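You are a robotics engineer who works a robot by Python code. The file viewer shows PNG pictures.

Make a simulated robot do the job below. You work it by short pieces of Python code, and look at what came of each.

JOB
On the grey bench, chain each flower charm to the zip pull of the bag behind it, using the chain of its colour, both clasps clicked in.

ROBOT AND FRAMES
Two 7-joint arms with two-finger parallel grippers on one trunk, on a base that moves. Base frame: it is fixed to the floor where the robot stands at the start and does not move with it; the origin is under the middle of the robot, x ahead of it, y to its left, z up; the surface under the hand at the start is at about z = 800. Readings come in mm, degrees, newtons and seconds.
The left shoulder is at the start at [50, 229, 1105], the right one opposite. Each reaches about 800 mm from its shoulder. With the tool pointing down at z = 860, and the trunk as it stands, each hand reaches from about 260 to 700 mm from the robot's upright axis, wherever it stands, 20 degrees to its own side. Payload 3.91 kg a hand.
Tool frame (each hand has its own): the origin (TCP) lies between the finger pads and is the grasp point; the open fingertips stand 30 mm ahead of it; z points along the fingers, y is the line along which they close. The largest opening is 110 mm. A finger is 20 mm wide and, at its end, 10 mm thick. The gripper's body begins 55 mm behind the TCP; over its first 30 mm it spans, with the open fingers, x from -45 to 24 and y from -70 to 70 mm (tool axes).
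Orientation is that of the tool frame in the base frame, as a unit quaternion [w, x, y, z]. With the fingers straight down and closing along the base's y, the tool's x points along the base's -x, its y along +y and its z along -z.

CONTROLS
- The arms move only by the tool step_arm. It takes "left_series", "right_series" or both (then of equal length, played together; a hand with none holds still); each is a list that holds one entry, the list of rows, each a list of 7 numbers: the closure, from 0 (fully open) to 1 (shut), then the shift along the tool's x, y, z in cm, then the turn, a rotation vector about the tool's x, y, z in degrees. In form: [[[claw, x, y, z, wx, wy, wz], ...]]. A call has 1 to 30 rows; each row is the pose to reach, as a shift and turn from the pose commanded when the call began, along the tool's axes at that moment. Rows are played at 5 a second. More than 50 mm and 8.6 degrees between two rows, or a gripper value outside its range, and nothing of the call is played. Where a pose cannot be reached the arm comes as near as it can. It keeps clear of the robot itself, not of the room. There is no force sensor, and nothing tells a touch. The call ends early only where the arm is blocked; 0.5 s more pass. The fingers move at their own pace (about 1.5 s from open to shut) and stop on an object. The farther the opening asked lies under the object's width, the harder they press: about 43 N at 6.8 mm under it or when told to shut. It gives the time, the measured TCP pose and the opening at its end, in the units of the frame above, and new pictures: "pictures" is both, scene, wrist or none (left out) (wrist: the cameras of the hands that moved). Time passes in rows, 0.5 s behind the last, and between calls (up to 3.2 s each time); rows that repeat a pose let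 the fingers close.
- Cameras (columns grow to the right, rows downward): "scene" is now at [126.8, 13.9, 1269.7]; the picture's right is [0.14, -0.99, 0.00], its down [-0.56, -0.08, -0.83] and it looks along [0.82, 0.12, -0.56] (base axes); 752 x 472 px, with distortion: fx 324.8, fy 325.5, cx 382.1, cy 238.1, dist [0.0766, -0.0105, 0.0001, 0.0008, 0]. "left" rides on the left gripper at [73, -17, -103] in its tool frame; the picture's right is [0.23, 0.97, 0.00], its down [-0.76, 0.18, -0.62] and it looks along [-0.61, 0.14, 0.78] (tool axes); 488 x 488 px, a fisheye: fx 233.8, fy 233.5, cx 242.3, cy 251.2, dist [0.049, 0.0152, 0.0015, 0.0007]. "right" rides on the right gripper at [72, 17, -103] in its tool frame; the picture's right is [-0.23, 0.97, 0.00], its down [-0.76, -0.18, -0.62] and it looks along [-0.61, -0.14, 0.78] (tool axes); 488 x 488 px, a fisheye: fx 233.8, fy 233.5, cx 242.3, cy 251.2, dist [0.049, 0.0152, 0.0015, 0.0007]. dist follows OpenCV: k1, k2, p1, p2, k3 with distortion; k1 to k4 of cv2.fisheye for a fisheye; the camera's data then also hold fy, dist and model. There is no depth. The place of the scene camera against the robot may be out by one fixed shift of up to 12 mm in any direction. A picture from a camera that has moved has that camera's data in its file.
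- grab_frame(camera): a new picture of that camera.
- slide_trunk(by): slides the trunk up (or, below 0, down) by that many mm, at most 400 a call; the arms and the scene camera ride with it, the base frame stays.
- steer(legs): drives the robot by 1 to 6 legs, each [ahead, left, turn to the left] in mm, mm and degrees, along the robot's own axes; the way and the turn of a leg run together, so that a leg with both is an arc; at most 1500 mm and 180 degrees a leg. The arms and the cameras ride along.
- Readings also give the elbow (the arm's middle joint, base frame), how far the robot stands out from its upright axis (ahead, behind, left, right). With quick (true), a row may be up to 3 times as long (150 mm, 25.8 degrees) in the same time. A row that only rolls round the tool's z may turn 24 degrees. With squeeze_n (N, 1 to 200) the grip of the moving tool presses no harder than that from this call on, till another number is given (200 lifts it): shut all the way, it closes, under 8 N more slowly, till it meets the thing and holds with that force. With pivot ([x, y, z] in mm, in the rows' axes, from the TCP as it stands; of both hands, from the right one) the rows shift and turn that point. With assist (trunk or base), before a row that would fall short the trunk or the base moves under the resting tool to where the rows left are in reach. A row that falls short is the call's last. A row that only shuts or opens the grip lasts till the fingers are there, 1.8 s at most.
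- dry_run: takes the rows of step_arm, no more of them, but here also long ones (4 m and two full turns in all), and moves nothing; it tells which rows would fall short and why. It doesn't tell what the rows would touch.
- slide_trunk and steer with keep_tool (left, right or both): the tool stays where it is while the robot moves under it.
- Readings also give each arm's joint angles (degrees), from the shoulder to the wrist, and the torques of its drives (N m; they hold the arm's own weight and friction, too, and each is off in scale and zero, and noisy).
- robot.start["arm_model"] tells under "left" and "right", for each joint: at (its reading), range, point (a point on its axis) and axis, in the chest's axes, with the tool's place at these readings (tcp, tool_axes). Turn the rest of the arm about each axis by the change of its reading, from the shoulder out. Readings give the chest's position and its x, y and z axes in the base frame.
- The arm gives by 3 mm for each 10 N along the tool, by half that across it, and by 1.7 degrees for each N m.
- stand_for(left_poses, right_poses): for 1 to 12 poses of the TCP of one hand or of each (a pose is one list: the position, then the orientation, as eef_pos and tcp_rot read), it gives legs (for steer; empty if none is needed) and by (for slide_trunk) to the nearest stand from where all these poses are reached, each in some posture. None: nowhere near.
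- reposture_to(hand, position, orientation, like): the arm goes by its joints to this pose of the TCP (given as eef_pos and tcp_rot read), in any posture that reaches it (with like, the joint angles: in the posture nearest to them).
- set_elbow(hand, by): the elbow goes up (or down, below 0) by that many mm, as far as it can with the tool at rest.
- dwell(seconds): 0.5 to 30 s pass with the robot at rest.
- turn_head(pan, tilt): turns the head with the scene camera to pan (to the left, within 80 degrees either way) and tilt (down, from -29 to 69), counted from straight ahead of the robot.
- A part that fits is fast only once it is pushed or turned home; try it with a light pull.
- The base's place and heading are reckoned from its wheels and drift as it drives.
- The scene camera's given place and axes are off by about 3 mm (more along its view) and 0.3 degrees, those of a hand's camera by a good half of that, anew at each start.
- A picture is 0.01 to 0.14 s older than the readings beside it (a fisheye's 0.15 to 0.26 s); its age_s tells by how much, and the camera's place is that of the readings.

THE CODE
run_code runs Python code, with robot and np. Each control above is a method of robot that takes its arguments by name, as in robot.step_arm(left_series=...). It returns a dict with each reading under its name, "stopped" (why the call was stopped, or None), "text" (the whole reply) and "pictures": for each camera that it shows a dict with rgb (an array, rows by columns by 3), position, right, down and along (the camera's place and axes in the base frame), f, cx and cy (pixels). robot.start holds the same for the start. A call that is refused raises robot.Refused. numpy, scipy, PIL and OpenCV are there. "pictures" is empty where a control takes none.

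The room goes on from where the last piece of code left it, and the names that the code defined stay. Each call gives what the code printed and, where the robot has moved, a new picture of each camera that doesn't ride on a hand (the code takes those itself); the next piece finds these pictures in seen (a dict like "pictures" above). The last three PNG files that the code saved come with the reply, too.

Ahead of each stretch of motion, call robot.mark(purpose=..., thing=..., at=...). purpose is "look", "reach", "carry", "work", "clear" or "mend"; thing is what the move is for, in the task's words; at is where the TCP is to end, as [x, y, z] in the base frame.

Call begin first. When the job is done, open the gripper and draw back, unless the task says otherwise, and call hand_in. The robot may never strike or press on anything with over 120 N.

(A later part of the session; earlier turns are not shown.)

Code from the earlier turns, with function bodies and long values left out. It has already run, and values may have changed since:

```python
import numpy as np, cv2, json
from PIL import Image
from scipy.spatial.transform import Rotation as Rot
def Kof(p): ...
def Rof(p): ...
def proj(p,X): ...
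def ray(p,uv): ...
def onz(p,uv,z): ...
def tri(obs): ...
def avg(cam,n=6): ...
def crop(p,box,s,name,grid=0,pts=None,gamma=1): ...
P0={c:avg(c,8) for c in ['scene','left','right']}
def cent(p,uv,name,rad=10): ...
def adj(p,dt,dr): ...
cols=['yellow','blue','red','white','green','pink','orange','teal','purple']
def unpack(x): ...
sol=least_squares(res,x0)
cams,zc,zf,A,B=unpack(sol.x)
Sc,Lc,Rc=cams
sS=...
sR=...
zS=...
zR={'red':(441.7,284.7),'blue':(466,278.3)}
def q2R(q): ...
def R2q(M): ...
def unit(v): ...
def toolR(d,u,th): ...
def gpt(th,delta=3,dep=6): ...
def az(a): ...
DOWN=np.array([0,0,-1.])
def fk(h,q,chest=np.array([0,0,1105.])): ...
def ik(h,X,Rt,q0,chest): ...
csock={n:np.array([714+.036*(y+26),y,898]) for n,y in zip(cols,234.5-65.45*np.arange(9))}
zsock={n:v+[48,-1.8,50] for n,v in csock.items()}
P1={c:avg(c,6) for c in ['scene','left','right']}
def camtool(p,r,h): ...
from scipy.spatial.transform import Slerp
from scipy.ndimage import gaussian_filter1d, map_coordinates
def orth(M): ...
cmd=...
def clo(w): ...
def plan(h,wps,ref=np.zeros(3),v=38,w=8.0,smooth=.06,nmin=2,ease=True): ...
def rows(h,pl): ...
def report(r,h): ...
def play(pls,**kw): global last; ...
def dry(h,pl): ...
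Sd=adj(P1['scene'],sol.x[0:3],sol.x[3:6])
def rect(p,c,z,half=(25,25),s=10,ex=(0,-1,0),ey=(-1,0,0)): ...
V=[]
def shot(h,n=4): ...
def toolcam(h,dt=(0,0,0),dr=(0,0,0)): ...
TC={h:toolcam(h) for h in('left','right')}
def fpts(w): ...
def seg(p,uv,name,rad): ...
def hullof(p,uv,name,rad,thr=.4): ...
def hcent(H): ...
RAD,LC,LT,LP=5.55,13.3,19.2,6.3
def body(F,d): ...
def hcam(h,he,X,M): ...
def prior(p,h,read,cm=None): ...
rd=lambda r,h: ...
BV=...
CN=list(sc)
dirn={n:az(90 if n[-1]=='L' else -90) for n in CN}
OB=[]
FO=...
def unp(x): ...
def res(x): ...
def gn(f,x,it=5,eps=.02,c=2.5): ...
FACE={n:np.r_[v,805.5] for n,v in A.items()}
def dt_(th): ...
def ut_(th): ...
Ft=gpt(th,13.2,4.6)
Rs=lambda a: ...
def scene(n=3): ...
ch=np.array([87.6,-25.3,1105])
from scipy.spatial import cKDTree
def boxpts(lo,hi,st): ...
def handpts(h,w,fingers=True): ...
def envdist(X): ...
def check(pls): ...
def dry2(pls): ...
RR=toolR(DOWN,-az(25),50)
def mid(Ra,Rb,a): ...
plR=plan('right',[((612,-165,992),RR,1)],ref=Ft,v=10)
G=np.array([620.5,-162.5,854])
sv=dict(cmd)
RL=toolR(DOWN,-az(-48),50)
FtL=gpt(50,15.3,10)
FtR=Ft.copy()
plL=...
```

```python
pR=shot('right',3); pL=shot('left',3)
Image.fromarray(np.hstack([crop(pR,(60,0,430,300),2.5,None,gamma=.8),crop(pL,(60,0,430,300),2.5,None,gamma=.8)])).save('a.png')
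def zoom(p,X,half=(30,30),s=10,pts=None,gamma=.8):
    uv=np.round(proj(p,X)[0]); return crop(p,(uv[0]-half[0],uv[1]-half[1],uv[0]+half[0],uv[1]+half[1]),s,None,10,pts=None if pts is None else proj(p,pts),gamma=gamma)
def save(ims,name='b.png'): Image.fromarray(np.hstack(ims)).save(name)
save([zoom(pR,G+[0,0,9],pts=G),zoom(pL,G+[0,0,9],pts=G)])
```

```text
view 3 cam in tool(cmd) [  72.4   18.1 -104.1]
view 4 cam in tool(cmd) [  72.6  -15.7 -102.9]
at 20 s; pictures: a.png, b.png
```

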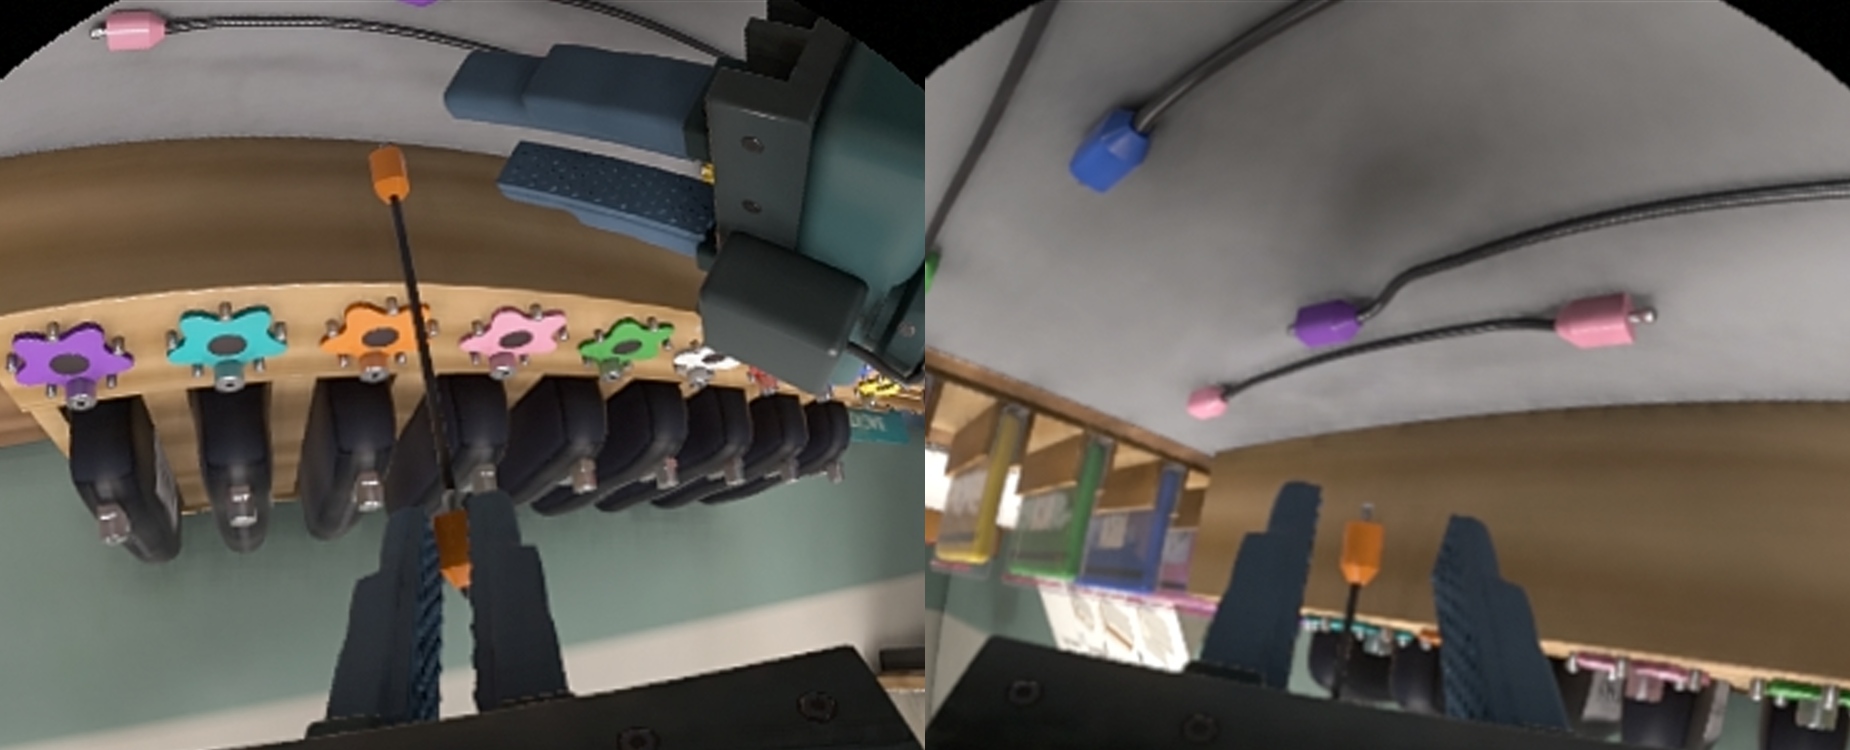

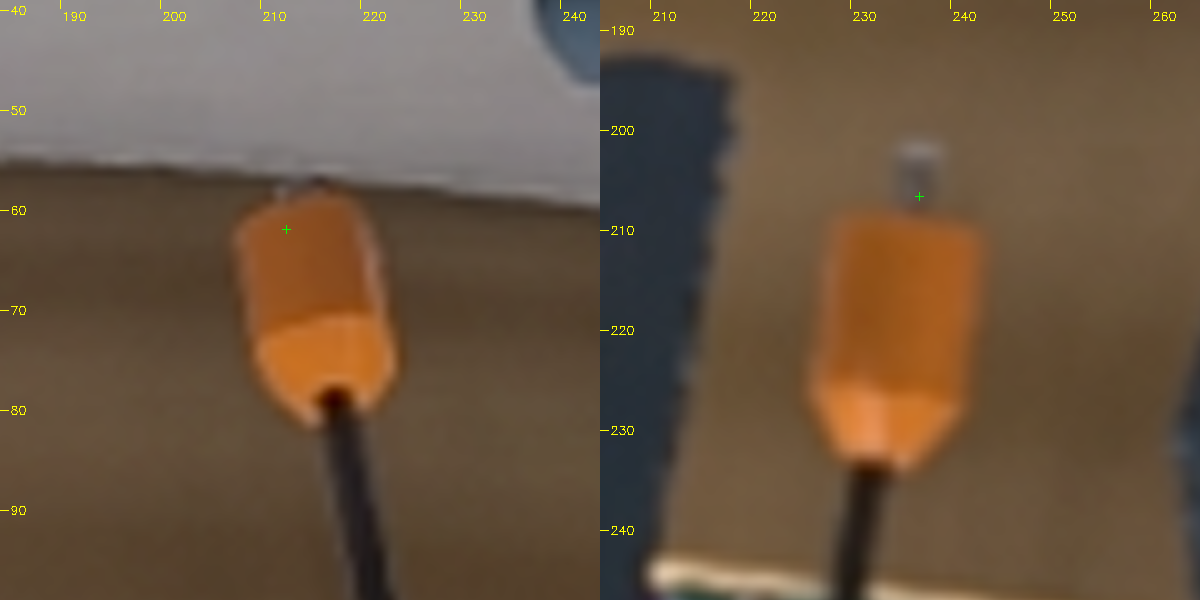

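```python
def best(p):
    "camera from the mean of commanded pose, reading and camera place"
    X,M=prior(p,p['hand'],p['read'],p['cmd']); q=hcam(p['hand'],np.zeros(6),X,M); q['rgb']=p['rgb']; q['tool']=(X,M); q['hand']=p['hand']; return q
bR,bL=best(pR),best(pL)
T_,e=tri([(bR,(217.4,78.3)),(bL,(232.3,233.3))]); print(T_,e)
Fh=T_+LT*DOWN; print('face',Fh,proj(bL,Fh), 'held face',bR['tool'][0]+bR['tool'][1]@FtR)
h='left'; Fw=Fh+(cmd[h][0]-bL['tool'][0])*.5; print(Fw)
pl=plan(h,[(Fw,RL,clo(26))],ref=FtL,v=16); pl+=[(pl[-1][0],RL,1.0)]
dry2({h:pl})
robot.mark(purpose='reach',thing='orange chain, hanging second clasp',at=pl[-1][0].tolist())
r=play({h:pl})
pR=shot('right',3); pL=shot('left',3)
save([zoom(pR,Fw+[0,0,9],(45,40),8,pts=Fw),zoom(pL,Fw+[0,0,9],(45,40),8,pts=Fw)])
```

```text
[ 619.09955621 -161.70289079  876.54359285] [array([0.2, 0.4]), array([-0.3, -0.4])]
face [ 619.09955621 -161.70289079  857.34359285] [[236.22677561 209.79664357]] held face [ 611.25463149 -164.79750422  992.39994999]
[ 618.72280967 -161.61425807  857.55363165]
clear: {'lbench': (57.5, 3), 'lblock': (14.2, 3), 'hands': (33.9, 3)}
5 rows: every row is in reach
left t 22.5 stop None tcp [ 605.9 -147.3  885.9] err [ 0.2 -0.1  1.4] rot [ 0.08 -0.08 -0.27] w 13.6 q [83.2, 12.2, -99.6, 91.8, -136.2, 41.3, -126.3] chest z 1105.6
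view 5 cam in tool(cmd) [  72.4   18.  -104.2]
view 6 cam in tool(cmd) [  72.1  -15.7 -103.5]
at 23 s; pictures: scene, b.png
```

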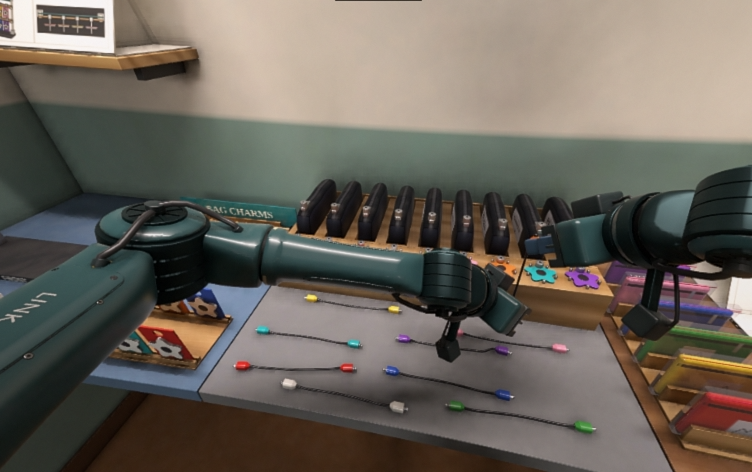

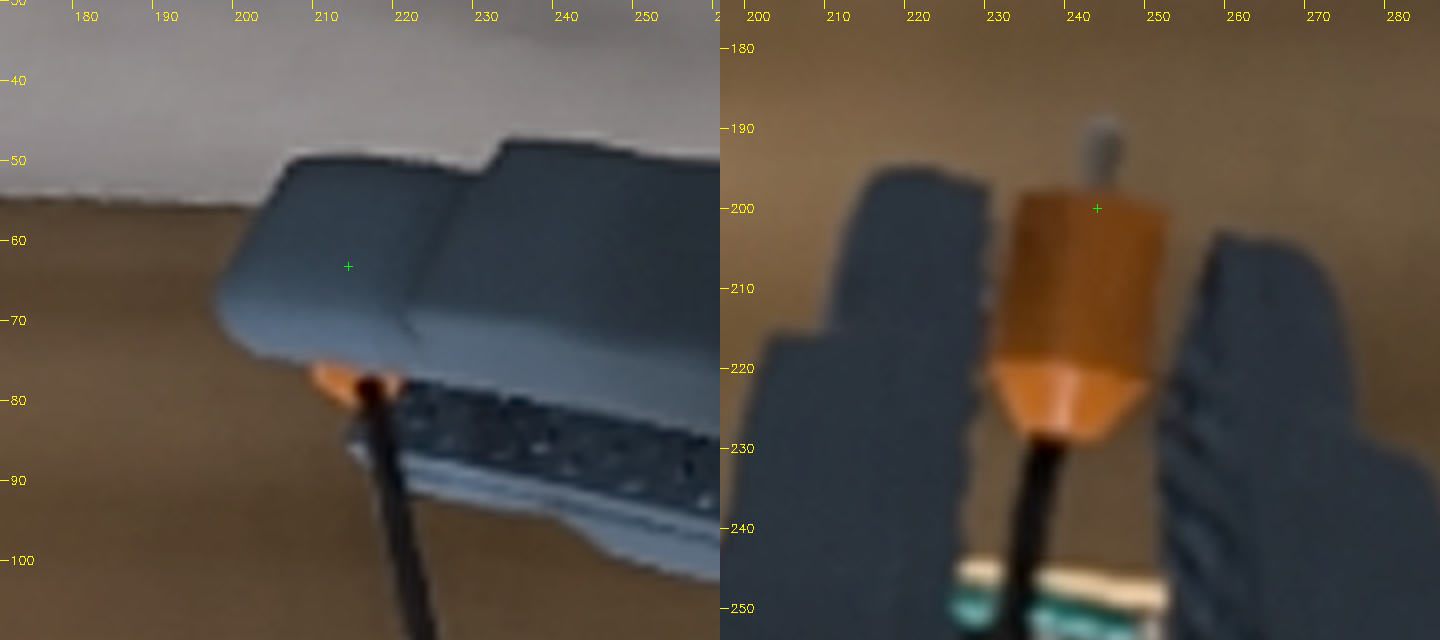

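```python
pR=shot('right',3); pL=shot('left',3); V.pop(-3);V.pop(-3)
print(robot.grab_frame(camera='left').keys())
save([zoom(pR,Fw+[0,0,9],(45,40),8,pts=Fw),zoom(pL,Fw+[0,0,9],(45,40),8,pts=Fw)])
```

```text
view 7 cam in tool(cmd) [  72.4   18.  -104.2]
view 8 cam in tool(cmd) [  72.1  -15.7 -103.5]
dict_keys(['stopped', 'text', 'taken', 'pictures'])
at 23 s; pictures: b.png
```

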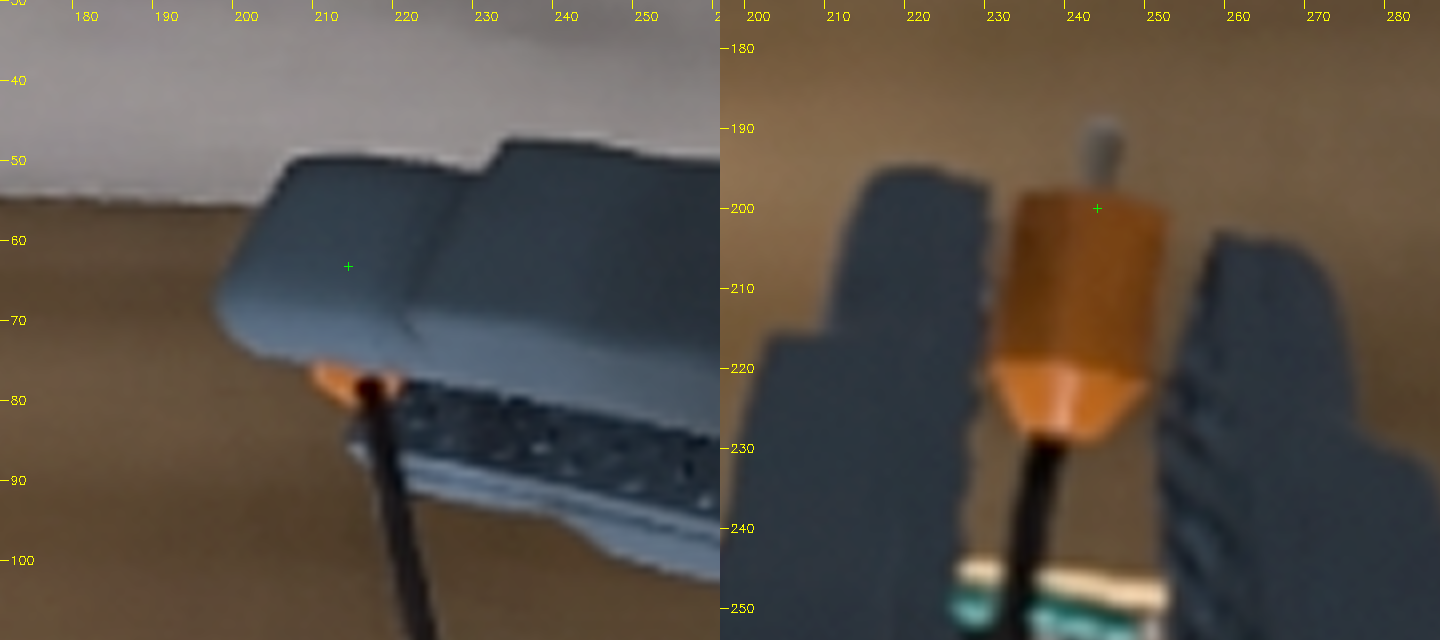

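```python
bR,bL=best(pR),best(pL)
T_,e=tri([(bR,(217.2,77.3)),(bL,(237.7,229))]); print(T_,e); X,M=bL['tool']; print('tail in tool',M.T@(T_-X),'plan',FtL-LT*dt_(50))
a=crop(V[3],(75,125,275,225),9,None,10,gamma=.6); Image.fromarray(a).save('a.png')
a=crop(V[2],(105,135,345,245),7.5,None,10,gamma=.6); Image.fromarray(a).save('b.png')
```

```text
[ 617.50512436 -162.2999951   876.96201244] [array([0.2, 0.4]), array([-0.4, -0.5])]
tail in tool [-5.9816175  -1.52640025 19.51639128] plan [-6.55969723  0.         19.83268389]
at 23 s; pictures: a.png, b.png
```

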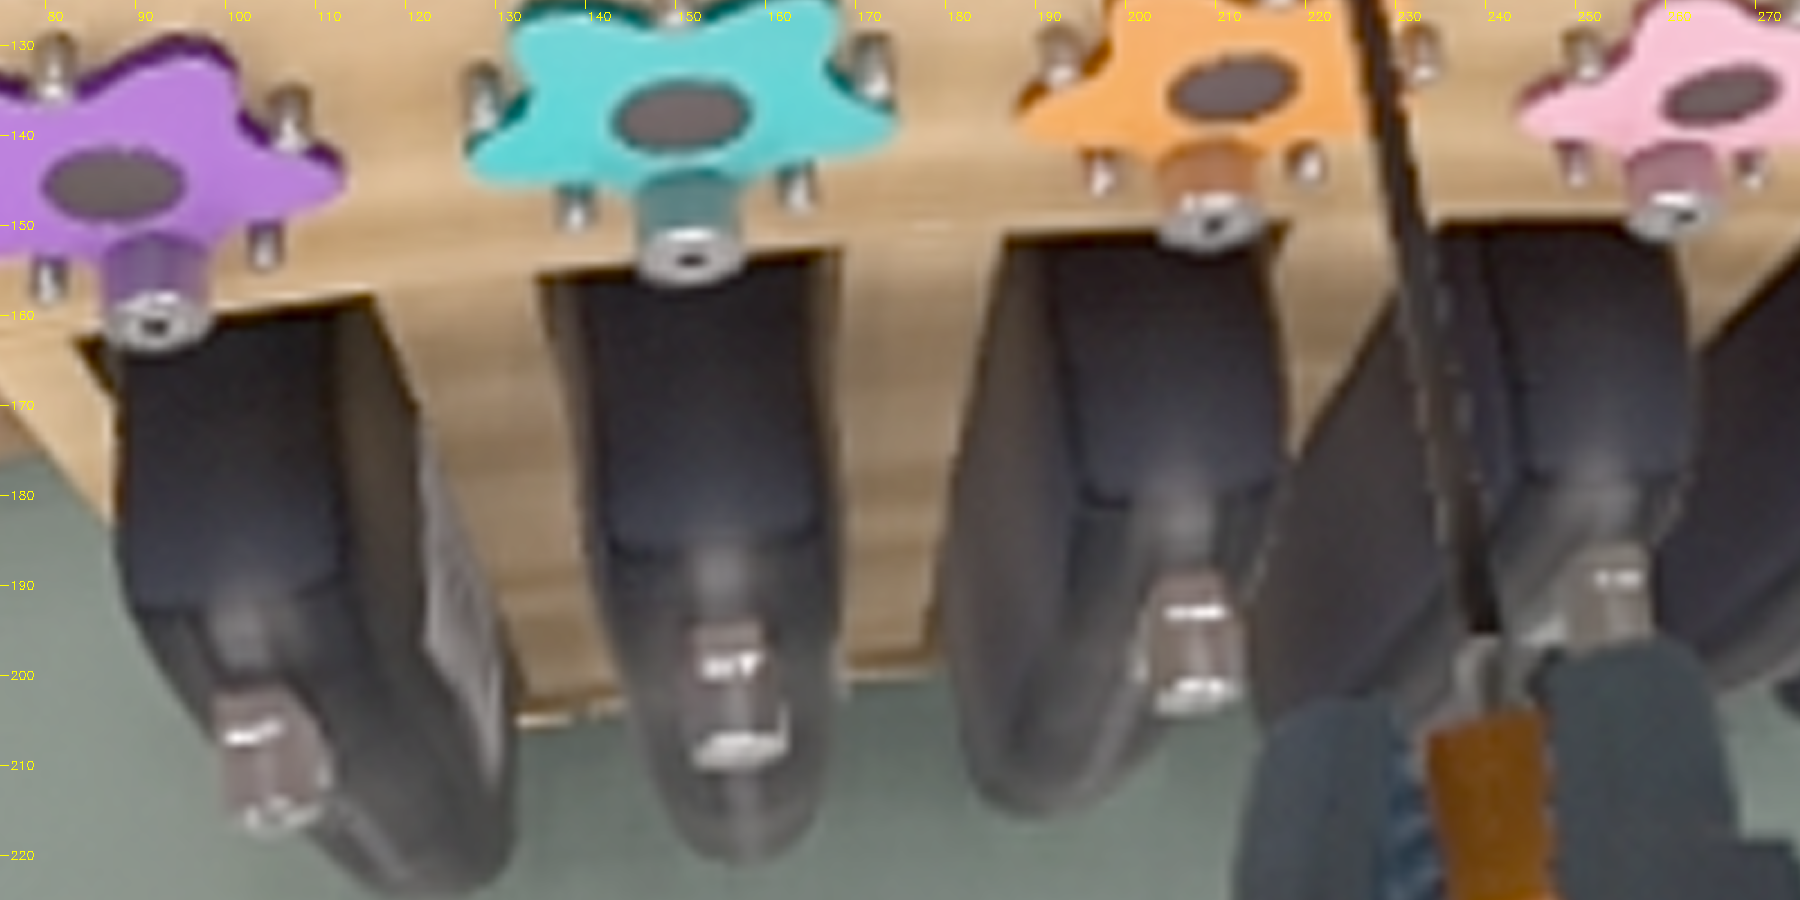

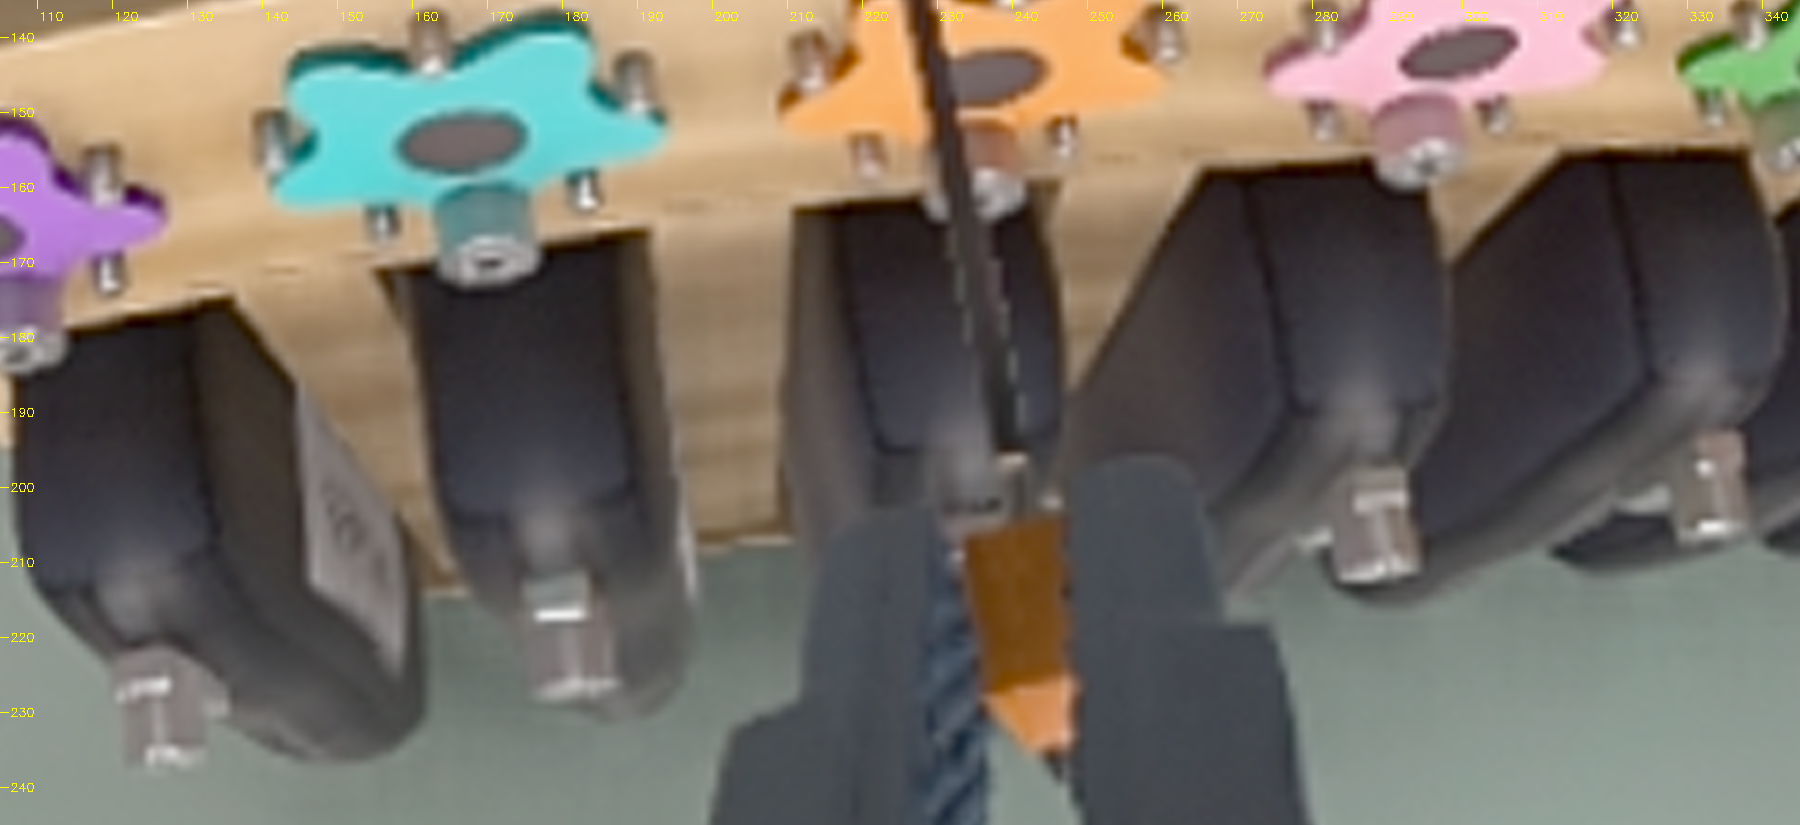

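```python
def disc(p,c,it=3):
    "dark centre of a charm near the point c; gives pixel, misfit"
    c=np.array(c,float); s=2; u,v=np.meshgrid(np.arange(-14,14,1/s),np.arange(-14,14,1/s)); rr=np.hypot(u,v)
    uv=proj(p,c)[0]; hh,ww=p['rgb'].shape[:2]
    if not(6<uv[0]<ww-6 and 6<uv[1]<hh-6): return None,9
    for k in range(it+2):
        im=rect(p,c,c[2],(14,14),s,(1,0,0),(0,1,0)).astype(float)
        pet=np.median(im[(rr>10)&(rr<12.5)],0); dk=np.median(im[rr<3.5],0); e=dk-pet
        if np.linalg.norm(e)<35 or dk.max()>pet.max(): return None,9
        a=np.clip((im-pet)@e/(e@e),0,1); a=np.clip((a-.15)/.7,0,1); m=rr<10
        c[:2]+=np.array([(a*u)[m].sum(),(a*v)[m].sum()])/a[m].sum()
    area=a[m].sum()/s/s; R_=np.sqrt(area/np.pi); mis=np.sqrt(np.mean((a-np.clip((R_-rr)/2+.5,0,1))[rr<11.5]**2))
    if not 6<R_<8.2: mis+=1
    return proj(p,c)[0],mis
DC={n:np.r_[b+[1.5,1],888.] for n,b in zip(cols,B)}
S0=dict(Sc); S1=dict(Sd)
hv=[('left',P0['left'],BV[0][2]),('right',P0['right'],BV[1][2]),('left',P1['left'],BV[2][2]),('right',P1['right'],BV[3][2]),('right',V[0],BV[4][2])]+[(V[i]['hand'],V[i],prior(V[i],V[i]['hand'],V[i]['read'],V[i]['cmd'])) for i in(2,3,4,6)]
OD=[]
for i,(h,p,_) in enumerate(hv):
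    o=''
    for n in cols:
        uv,m=disc(p,DC[n])
        if m<.17: OD.append((i,'d'+n,uv)); o+=' %s %.2f %s'%(n[:2],m,(uv-proj(p,DC[n])[0]).round(1))
    print(i,h,o)
def sheet(p,Xs,half=9,s=12,gamma=.6): return np.hstack([zoom(p,X,(half,half),s,gamma=gamma) for X in Xs])
zs0={n:zsock[n]+[1,1,-1] for n in cols}
for p in(S1,):
    print([ (n,proj(p,zs0[n])[0].round()) for n in cols])
crop(P1['scene'],(290,190,450,265),11,'a.png',10,gamma=.7); crop(P1['scene'],(440,205,600,285),11,'b.png',10,gamma=.7)
```

```text
0 left  re 0.17 [0.5 0.2] wh 0.12 [ 0.3 -0.2] gr 0.17 [0.3 0.1] pi 0.13 [ 0.3 -0.2] pu 0.12 [ 0.5 -0.3]
1 right  ye 0.09 [1.4 0.5] bl 0.12 [1.2 0.6] re 0.11 [1.  0.7] or 0.07 [-0.   0.6]
2 left  ye 0.10 [0.1 0.9] bl 0.13 [-0.   1.1] re 0.13 [0.1 1.1] wh 0.07 [-0.2  0.9] gr 0.10 [-0.   0.8] te 0.10 [0.5 0.9] pu 0.11 [0.7 0.7]
3 right  re 0.08 [-0.4  1.9] wh 0.05 [-0.6  1.6]
4 right 
5 right  ye 0.17 [0.3 0.5] re 0.14 [0.2 0.8]
6 right 
7 left 
8 left 
[('yellow', array([302., 202.])), ('blue', array([333., 205.])), ('red', array([365., 208.])), ('white', array([397., 211.])), ('green', array([431., 214.])), ('pink', array([466., 217.])), ('orange', array([503., 221.])), ('teal', array([541., 224.])), ('purple', array([581., 227.]))]
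at 23 s; pictures: a.png, b.png
```

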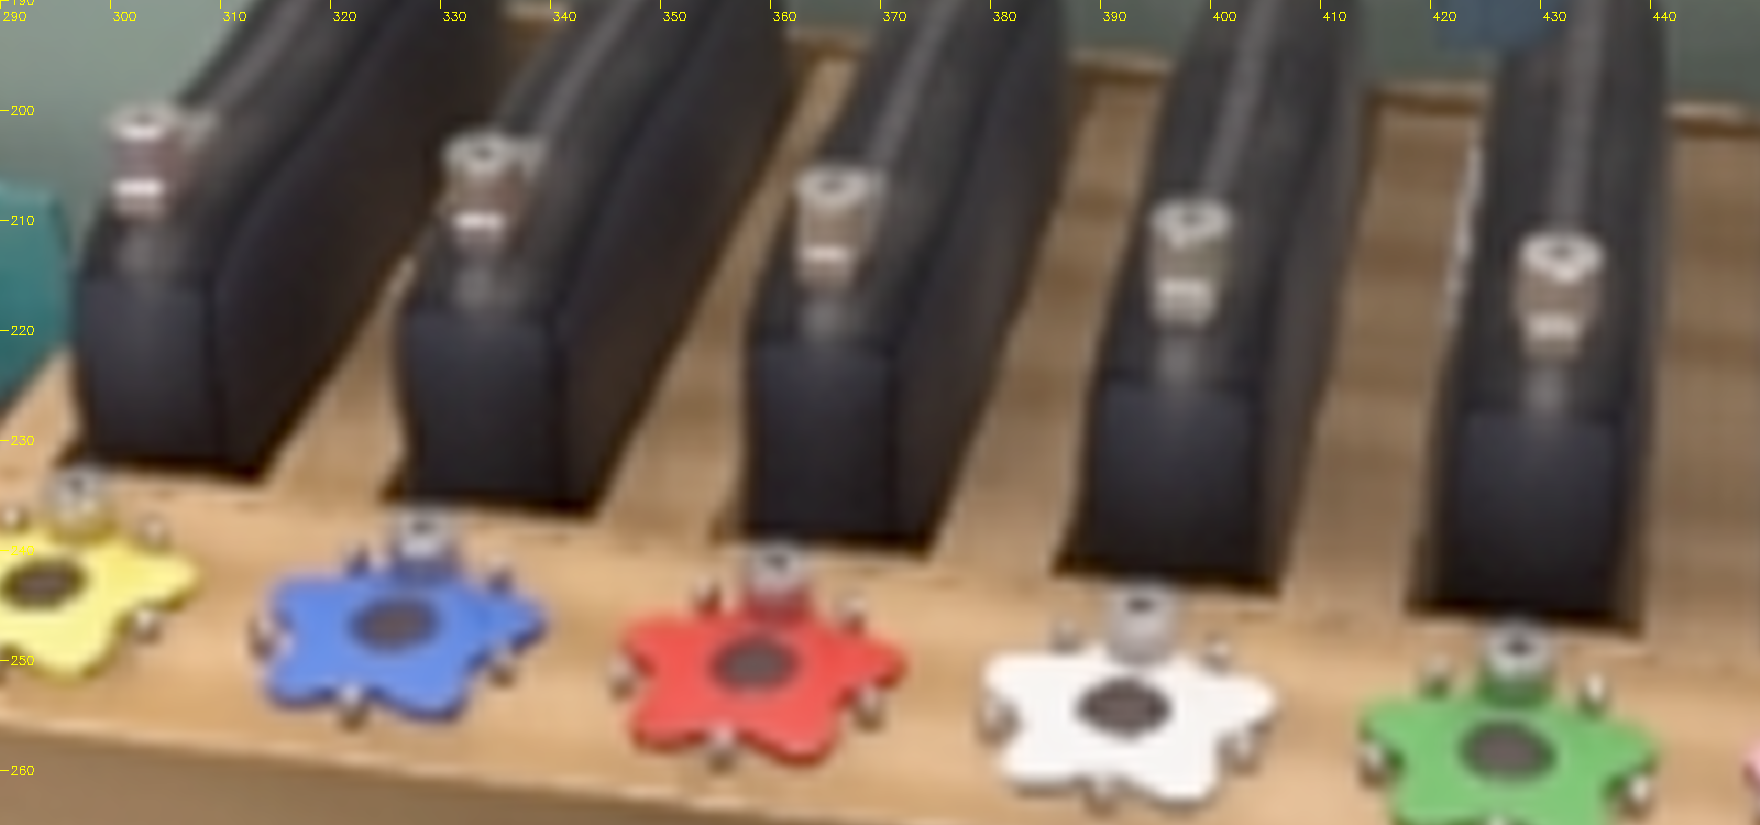

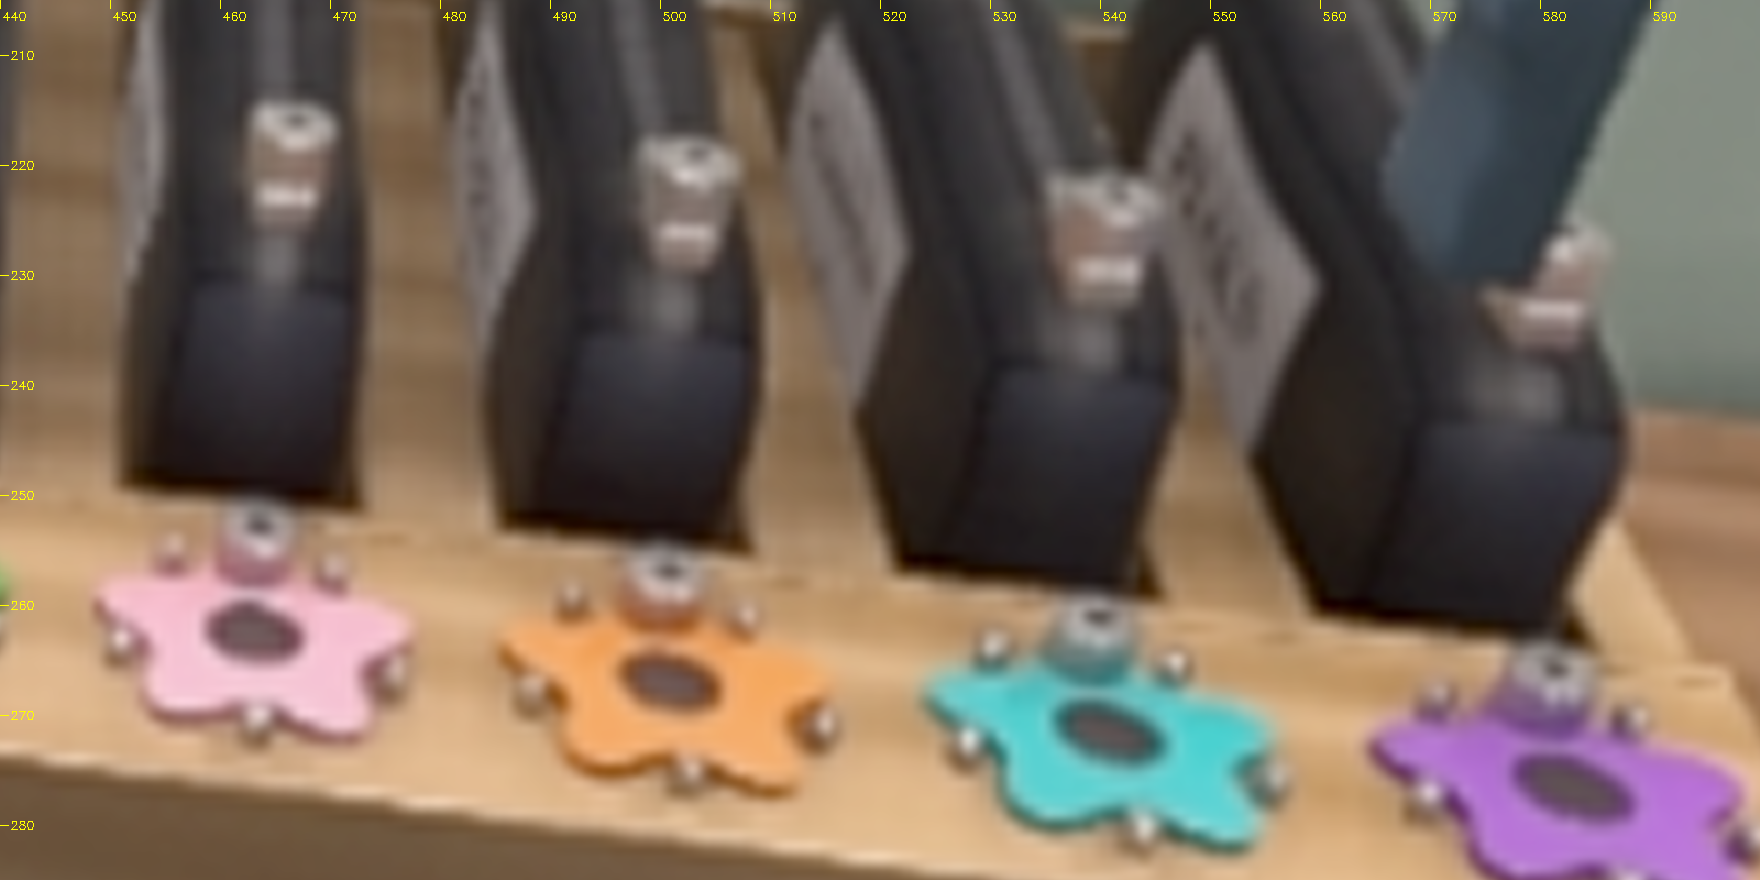

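```python
def disc(p,c,it=4,dbg=False):
    c=np.array(c,float); s=2; u,v=np.meshgrid(np.arange(-15,15,1/s),np.arange(-15,15,1/s)); rr=np.hypot(u,v)
    uv=proj(p,c)[0]; hh,ww=p['rgb'].shape[:2]
    if not(8<uv[0]<ww-8 and 8<uv[1]<hh-8): return None,9
    for k in range(it+2):
        im=rect(p,c,c[2],(15,15),s,(1,0,0),(0,1,0)).astype(float)
        pet=np.median(im[(rr>10)&(rr<13)],0); dk=np.median(im[rr<3.5],0); e=dk-pet
        if np.linalg.norm(e)<30 or dk.max()>pet.max(): return None,9
        a=np.clip((im-pet)@e/(e@e),0,1); a=np.clip((a-.2)/.6,0,1); m=rr<(11 if k<2 else 9.8)
        c[:2]+=np.array([(a*u)[m].sum(),(a*v)[m].sum()])/a[m].sum()
    area=a[m].sum()/s/s; R_=np.sqrt(area/np.pi); mis=np.sqrt(np.mean((a-np.clip((R_-rr)/1.5+.5,0,1))[rr<10]**2))
    if dbg: print(round(R_,1),round(mis,2),end=' | ')
    if not 6.5<R_<8.8: mis+=1
    return proj(p,c)[0],mis
for i in(3,5,6):
    for n in cols: disc(hv[i][1],DC[n],dbg=True)
    print()
sv=[('scene',S0,None),('scene',S1,None)]
allv=hv+sv; OD=[]
for i,(h,p,_) in enumerate(allv):
    o=''
    for n in cols:
        uv,m=disc(p,DC[n])
        if m<.17: OD.append((i,'d',n,uv,.15 if m<.12 else .25)); o+=' '+n[:2]
    print(i,h,o)
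def addobs(i,t,d,sg): 
    for n,uv in d.items(): OD.append((i,t,n,np.array(uv,float),sg))
addobs(1,'c',sR,.3); addobs(1,'z',zR,.5); addobs(9,'c',sS,.3); addobs(9,'z',zS,.3)
addobs(10,'z',{'yellow':(303,200.9),'blue':(333.7,203.9),'red':(365.5,206.8),'white':(398.2,209.8),'green':(431.8,212.9),'pink':(466.7,216.2),'orange':(503,219.3),'teal':(541.1,222.6)},.3)
addobs(10,'c',{'yellow':(297,234.4),'blue':(328.3,238),'red':(360.5,241.6),'white':(393.7,245.3),'green':(427.9,249.1),'pink':(463.5,253),'orange':(500.6,257.1),'teal':(539.7,261.4),'purple':(581.2,265.9)},.3)
addobs(3,'c',{'purple':(235.5,240.1),'teal':(278.8,233.3),'orange':(321.8,226.8)},.2)
addobs(6,'c',{'purple':(92.6,160.8),'teal':(151.7,153.5),'orange':(209.5,149.7),'pink':(261,148.8)},.25); addobs(6,'z',{'purple':(105.6,215.3),'teal':(157.3,208.3),'orange':(208,202.2)},.35)
addobs(5,'c',{'teal':(170.2,169.7),'pink':(294.7,156.6)},.25); addobs(5,'z',{'purple':(127.3,235.6),'teal':(181.8,226.3),'pink':(288.9,210.7),'green':(333.2,205.7)},.4)
FO2=[('right',)+f for f in FO]+[('right',9.9,(10,-1),(229.2,201.9)),('right',9.9,(10,1),(247.6,198.2)),('left',13.6,(10,-1),(230.7,197.3)),('left',13.6,(10,1),(259,202.8)),('left',32.5,(10,-1),(218.6,194.3)),('left',109.9,(10,-1),(158.7,183.8)),('left',109.9,(-10,-1),(157.5,209.3)),('left',109.9,(10,1),(324.7,218.7)),('left',109.9,(-10,1),(313.4,239.8))]
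# priors again, with the present tool cameras
hv=[(h,p,pr) for h,p,pr in hv]
NV=len(hv)
def unp(x):
    he={'left':x[0:6],'right':x[6:12]}; k=12; cams=[];T=[]
    for h,p,(X,M) in hv:
        X2=X+x[k:k+3]; M2=Rot.from_rotvec(np.radians(x[k+3:k+6])).as_matrix()@M; k+=6; cams.append(hcam(h,he[h],X2,M2)); T.append((X2,M2))
    for h,p,_ in sv: cams.append(adj(p,x[k:k+3],x[k+3:k+6])); k+=6
    fe=x[k:k+3]; k+=3; o=x[k:k+3]; yaw,pitch=x[k+3:k+5]; oc=x[k+5:k+8]; oz=x[k+8:k+11]; k+=11
    Rm=Rot.from_euler('z',yaw,degrees=True).as_matrix(); dev=x[k:k+36].reshape(2,9,2); k+=36; LM={}
    for j,n in enumerate(cols):
        b=np.array([0,(4-j)*pitch,0]); LM['d',n]=o+Rm@(b+np.r_[dev[0,j],0]); LM['c',n]=o+Rm@(b+oc+np.r_[dev[0,j],0]); LM['z',n]=o+Rm@(b+oz+np.r_[dev[1,j],0])
    return he,cams,T,fe,LM,dev,x[k],dict(zip(CN,x[k+1:].reshape(-1,2)))
def res(x):
    he,cams,T,fe,LM,dev,zc,A=unp(x); k=12+6*NV
    r=[x[:12]/np.tile([1.2]*3+[.12]*3,2),x[12:k]/np.tile([.7]*3+[.08]*3,NV),x[k:k+12]/np.tile([3]*3+[.3]*3,2),(x[k:k+6]-x[k+6:k+12])/[1,1,1,.1,.1,.1],(fe-[1,.7,.3])/[.5,.7,.4],dev.ravel()/.3]
    for i in range(len(cams)):
        ob=[o for o in OD if o[0]==i]
        if ob: r.append(((proj(cams[i],[LM[o[1],o[2]] for o in ob])-[o[3] for o in ob])/np.array([o[4] for o in ob])[:,None]).ravel())
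    for i,n,c in OB: r.append((proj(cams[i],np.r_[A[n],zc]-8.6*dirn[n])[0]-c)/.4)
    t={h:adj(TC[h],he[h][:3],he[h][3:]) for h in he}
    for h,w,(a,s),uv in FO2: r.append((proj(t[h],[np.sign(a)*(10-fe[1]),s*(w/2+fe[0]),30-fe[2]])[0]-uv)/.35)
    r+= [(A[n]-FACE[n][:2])/20 for n in CN]
    return np.concatenate(r)
x0=np.r_[np.zeros(12+6*NV+12),1,.7,.3,697,-25,888,-2.1,65.5,19,0,8,67,0,58,np.zeros(36),805.5,np.array([FACE[n][:2] for n in CN]).ravel()]
x,rr,cov=gn(res,x0,4)
he,cams,T,fe,LM,dev,zc,A=unp(x); k=12+6*NV
print('rms',np.sqrt(np.mean(rr**2)),{h:v.round(2) for h,v in he.items()},fe.round(2),zc); print(x[12:k+12].reshape(-1,6).round(2)); print(x[k+15:k+26].round(2),np.sqrt(np.diag(cov))[k+15:k+26].round(2)); print(dev.round(2).reshape(2,18))
for n in cols: print(n,LM['c',n].round(1),LM['z',n].round(1))
```

```text
7.9 0.1 | 8.2 0.06 | 8.2 0.05 | 8.3 0.07 | 8.3 0.06 | 8.2 0.08 | 
7.9 0.19 | 7.9 0.2 | 8.0 0.17 | 8.2 0.12 | 8.5 0.09 | 8.5 0.09 | 8.8 0.23 | 8.6 0.09 | 8.5 0.08 | 
8.3 0.09 | 8.4 0.06 | 8.5 0.07 | 8.5 0.06 | 8.5 0.08 | 
0 left  re wh pi pu
1 right  bl re pi or te pu
2 left  ye bl re wh gr te pu
3 right  re wh gr or te pu
4 right 
5 right  re wh gr pi te pu
6 right  gr pi or te pu
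7 left 
8 left 
9 scene  ye re wh gr pi or te pu
10 scene  ye bl wh gr pi or te pu
rms 0.5979211756268277 {'left': array([ 0.31,  0.02, -0.97,  0.05, -0.05,  0.  ]), 'right': array([ 0.09,  0.07, -0.25,  0.02,  0.01,  0.01])} [1.1  0.6  0.35] 807.6551204196404
[[ 0.5   0.24 -0.01  0.03 -0.04 -0.01]
 [ 0.75  0.4  -0.93  0.04 -0.01 -0.11]
 [-0.41  0.29  0.12 -0.05  0.02 -0.01]
 [-0.75  0.57  0.84  0.01  0.01  0.09]
 [-0.36 -1.08  0.66  0.01 -0.03  0.14]
 [-0.29 -0.34 -0.62 -0.03  0.01 -0.01]
 [ 0.73 -0.33 -0.1   0.05 -0.01 -0.04]
 [ 0.    0.   -0.    0.   -0.   -0.  ]
 [-0.   -0.   -0.    0.   -0.    0.  ]
 [-0.77  0.15  0.16  0.1  -0.01  0.07]
 [-0.19  0.36 -0.18  0.1   0.02  0.13]]
[ 6.9841e+02 -2.4630e+01  8.8869e+02 -2.2600e+00  6.5760e+01  1.8090e+01
 -4.0000e-02  8.0800e+00  6.9150e+01  2.5000e-01  5.7410e+01] [0.6  0.44 0.62 0.08 0.13 0.24 0.09 0.18 0.5  0.21 0.27]
[[ 0.01 -0.02  0.12 -0.09  0.11  0.02 -0.05 -0.02 -0.01  0.02 -0.06  0.02
  -0.09  0.04 -0.05  0.03  0.02 -0.02]
 [-0.05 -0.05 -0.12  0.11 -0.07  0.08  0.04 -0.03  0.09 -0.1   0.   -0.01
   0.07  0.02  0.11  0.07 -0.08 -0.1 ]]
yellow [726.9 237.5 896.8] [777.8 235.7 946.1]
blue [724.4 171.7 896.8] [775.2 170.2 946.1]
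red [721.8 106.1 896.8] [772.6 104.4 946.1]
white [719.   40.3 896.8] [770.1  38.6 946.1]
green [716.5 -25.4 896.8] [767.6 -27.2 946.1]
pink [713.8 -91.1 896.8] [764.9 -92.8 946.1]
orange [ 711.2 -156.8  896.8] [ 762.4 -158.5  946.1]
teal [ 708.7 -222.5  896.8] [ 759.9 -224.2  946.1]
purple [ 706.2 -288.2  896.8] [ 757.1 -290.   946.1]
at 23 s; pictures: none, as the robot has not moved
```

```python
for h in he: TC[h]=adj(TC[h],he[h][:3],he[h][3:])
MAP=dict(LM); DC={n:LM['d',n] for n in cols}; SCENE_ADJ=(sol.x[0:3]+x[k+6:k+9],sol.x[3:6]+x[k+9:k+12]); FE=fe.copy()
FACE={n:np.r_[v,806.] for n,v in A.items()}
def scene(n=3): return adj(avg('scene',n),*SCENE_ADJ)
def plan2(W,refs,v=35,w=7.5,smooth=.06,ease=True):
    "W: {hand: [(X,R,closure),...]} with equal counts; the hands pass their n-th points together"
    D={}; segs=[]
    for h,wps in W.items():
        p0,R0,g0=cmd[h]; Xs=[p0+R0@refs[h]]+[np.array(a[0],float) for a in wps]; Rs=[R0]+[a[1] for a in wps]; gs=[g0]+[a[2] for a in wps]; D[h]=(np.array(Xs),Rs,gs)
        segs.append([max(np.linalg.norm(Xs[i+1]-Xs[i])/v,np.degrees(Rot.from_matrix(Rs[i+1]@Rs[i].T).magnitude())/w,1e-3) for i in range(len(wps))])
    seg_=np.max(segs,0); s=np.r_[0,np.cumsum(seg_)]; N=400; t=np.linspace(0,s[-1],N); ds=1e-9; out={}
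    def sm(A):
        if len(seg_)<2 or not smooth: return A
        E=np.r_[2*A[0]-A[:0:-1],A,2*A[-1]-A[-2::-1]]; return gaussian_filter1d(E,smooth*N,axis=0)[N-1:2*N-1]
    for h,(Xs,Rs,gs) in D.items():
        X=np.array([np.interp(t,s,Xs[:,k]) for k in range(3)]).T; Q=Slerp(s,Rot.from_matrix(Rs))(np.clip(t,0,s[-1])).as_quat()
        for i in range(1,N):
            if Q[i]@Q[i-1]<0: Q[i]*=-1
        RR_=Rot.from_quat(sm(Q)); T=sm(X)-RR_.apply(refs[h]); out[h]=(T,Slerp(np.arange(N),RR_),np.interp(t,s,gs))
        ds=np.maximum(ds,np.maximum(np.linalg.norm(np.diff(T,axis=0),axis=1)/v,np.degrees((RR_[1:]*RR_[:-1].inv()).magnitude())/w))
    a=np.r_[0,np.cumsum(ds)]; n=max(2,int(np.ceil(a[-1]+1))); wt=np.ones(n)
    if n>2: wt[0]=.55; wt[-1]=.45
    idx=np.interp(np.cumsum(wt)/wt.sum()*a[-1],a,np.arange(N)); ar=np.arange(N)
    return {h:[(np.array([np.interp(i,ar,T[:,k]) for k in range(3)]),sl(min(i,N-1)).as_matrix(),float(np.interp(i,ar,G_))) for i in idx] for h,(T,sl,G_) in out.items()}
F={'right':FtR.copy(),'left':FtL+[.5,0,-.3]}
def tails(pls):
    n=max(len(v) for v in pls.values()); o=[]
    for i in range(n):
        T=[]
        for h in('left','right'):
            p,M,g=(pls[h][min(i,len(pls[h])-1)] if h in pls else cmd[h]); T.append(p+M@(F[h]-LT*dt_(50)))
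        o.append(int(np.linalg.norm(T[0]-T[1])))
    print('tail gap',o)
Z=MAP['z','orange']
W={'right':[((625,-165,990),RR,1),((700,-162,988),RR,1),(Z+[0,0,30],RR,1),(Z+[0,0,LP+5],RR,1)],
   'left':[((620,-105,895),RL,1),((662,-66,955),RL,1),(Z+[-50,96,39],RL,1),(Z+[-50,96,39],RL,1)]}
pls=plan2(W,F,v=22); dry2(pls); tails(pls)
```

```text
clear: {'rbags': (6.5, 11), 'lblock': (20.0, 0), 'lbags': (53.9, 10), 'hands': (36.0, 0)}
12 rows: every row is in reach
tail gap [128, 120, 114, 109, 104, 103, 104, 106, 106, 106, 109, 111]
at 23 s; pictures: scene
```

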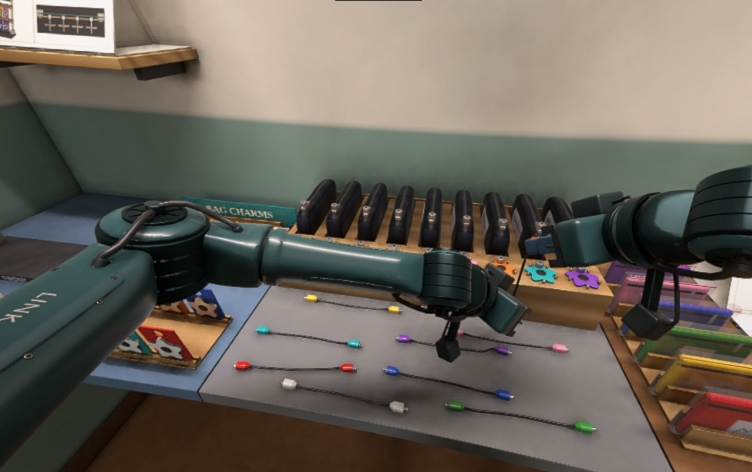

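```python
robot.mark(purpose='carry',thing='orange chain, first clasp to the zip pull',at=pls['right'][-1][0].tolist())
r=play(pls)
def refine(p,verbose=True):
    h=p['hand']; X,M=prior(p,h,p['read'],p['cmd']); q=hcam(h,np.zeros(6),X,M); q['rgb']=p['rgb']; ob=[]
    for n in cols:
        uv,m=disc(q,DC[n])
        if m<.16 and np.linalg.norm(uv-proj(q,DC[n])[0])<3: ob.append((n,uv,.2 if m<.11 else .3))
    def mk(x): return X+x[:3],Rot.from_rotvec(np.radians(x[3:])).as_matrix()@M
    def f(x):
        c=hcam(h,np.zeros(6),*mk(x)); return np.concatenate([x/([.7]*3+[.09]*3)]+[(proj(c,DC[n])[0]-uv)/sg for n,uv,sg in ob])
    x,rr,_=gn(f,np.zeros(6),2); q=hcam(h,np.zeros(6),*mk(x)); q['rgb']=p['rgb']; q['tool']=mk(x); q['hand']=h
    if verbose: print(h,'discs',[o[0][:2] for o in ob],'tool-cmd',(q['tool'][0]-p['cmd'][0]).round(1),x[3:].round(2),'rms %.1f'%np.sqrt(np.mean(rr**2)))
    return q
def side(p,C,half=(17,22),s=14,up=8,over=(),gamma=.6):
    "picture laid upright on the vertical plane through C that faces the camera; ticks each mm"
    d=C-p['position']; d[2]=0; d=unit(d); ex=np.array([d[1],-d[0],0]); c=C+[0,0,up]
    im=rect(p,c,c[2],half,s,ex,DOWN); im=(255*(im/255.)**gamma).astype(np.uint8)
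    def px(X):
        X=np.atleast_2d(X); r_=X-p['position']; t=((C-p['position'])@d)/(r_@d); Y=p['position']+r_*t[:,None]-c
        return np.c_[(Y@ex+half[0])*s,(-Y[:,2]+half[1])*s]
    for X,colr in over:
        for q in px(X): cv2.circle(im,(int(round(q[0])),int(round(q[1]))),1,colr,-1)
    for k in range(-half[0]+1,half[0]):
        xx=int((k+half[0])*s); cv2.line(im,(xx,im.shape[0]-(14 if k%5==0 else 6)),(xx,im.shape[0]),(255,255,0),1)
    for k in range(-40,40):
        yy=int((half[1]+up-k)*s); cv2.line(im,(0,yy),(14 if k%5==0 else 6,yy),(255,255,0),1)
        if k%10==0: cv2.putText(im,str(k),(16,yy+4),0,.4,(255,255,0),1)
    return im,ex
def ring(C,r_,d=DOWN,n=20):
    d=unit(d); e1=unit(np.cross(d,[.3,.5,.8])); e2=np.cross(d,e1); a=np.linspace(0,2*np.pi,n,endpoint=False); return C+r_*(np.outer(np.cos(a),e1)+np.outer(np.sin(a),e2))
def pair(h,C,name='a.png',n=4,**kw):
    global Q
    o='left' if h=='right' else 'right'; Q={k:refine(shot(k,n)) for k in(h,o)}
    X,M=Q[h]['tool']; Fw=X+M@F[h]; d=M@dt_(50); print('face - socket by pose',(Fw-C).round(1))
    over=[(ring(C,6),(0,255,0)),([C],(0,255,0)),([Fw,Fw+LP*d,Fw-LT*d],(255,0,255))]
    ims=[side(Q[k],C,over=over,**kw) for k in(h,o)]; save([i[0] for i in ims],name); Q['ex']=[i[1] for i in ims]; print('ex',np.round(Q['ex'],2)[:,:2].tolist())
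pair('right',Z)
save([crop(Q[k],(60,0,430,300),2.2,None,gamma=.8) for k in('right','left')],'b.png')
```

```text
right t 25.4 stop None tcp [ 742.2 -170.   980.9] err [ 2.3 -1.  -1.3] rot [ 0.12 -0.01 -0.1 ] w 9.9 q [94.8, 39.1, -97.7, 86.3, -111.8, 40.4, -145.5] chest z 1105.6
left t 25.4 stop None tcp [ 699.2  -48.9 1011.8] err [-0.6 -0.4 -0.4] rot [ 0.08 -0.08 -0.27] w 13.5 q [97.0, 23.0, -95.2, 81.9, -96.0, 39.8, -163.6] chest z 1105.6
view 7 cam in tool(cmd) [  72.8   16.1 -102. ]
right discs ['re', 'wh', 'gr'] tool-cmd [ 0.9 -1.5 -2.1] [-0.01 -0.01  0.  ] rms 0.8
view 8 cam in tool(cmd) [  73.5  -16.4 -102.3]
left discs ['gr', 'pi', 'or', 'te', 'pu'] tool-cmd [-0.4 -0.6 -1.5] [ 0.05  0.02 -0.08] rms 0.5
face - socket by pose [ 0.9 -1.5  9.3]
ex [[0.33, -0.94], [-0.77, -0.64]]
at 25 s; pictures: scene, a.png, b.png
```

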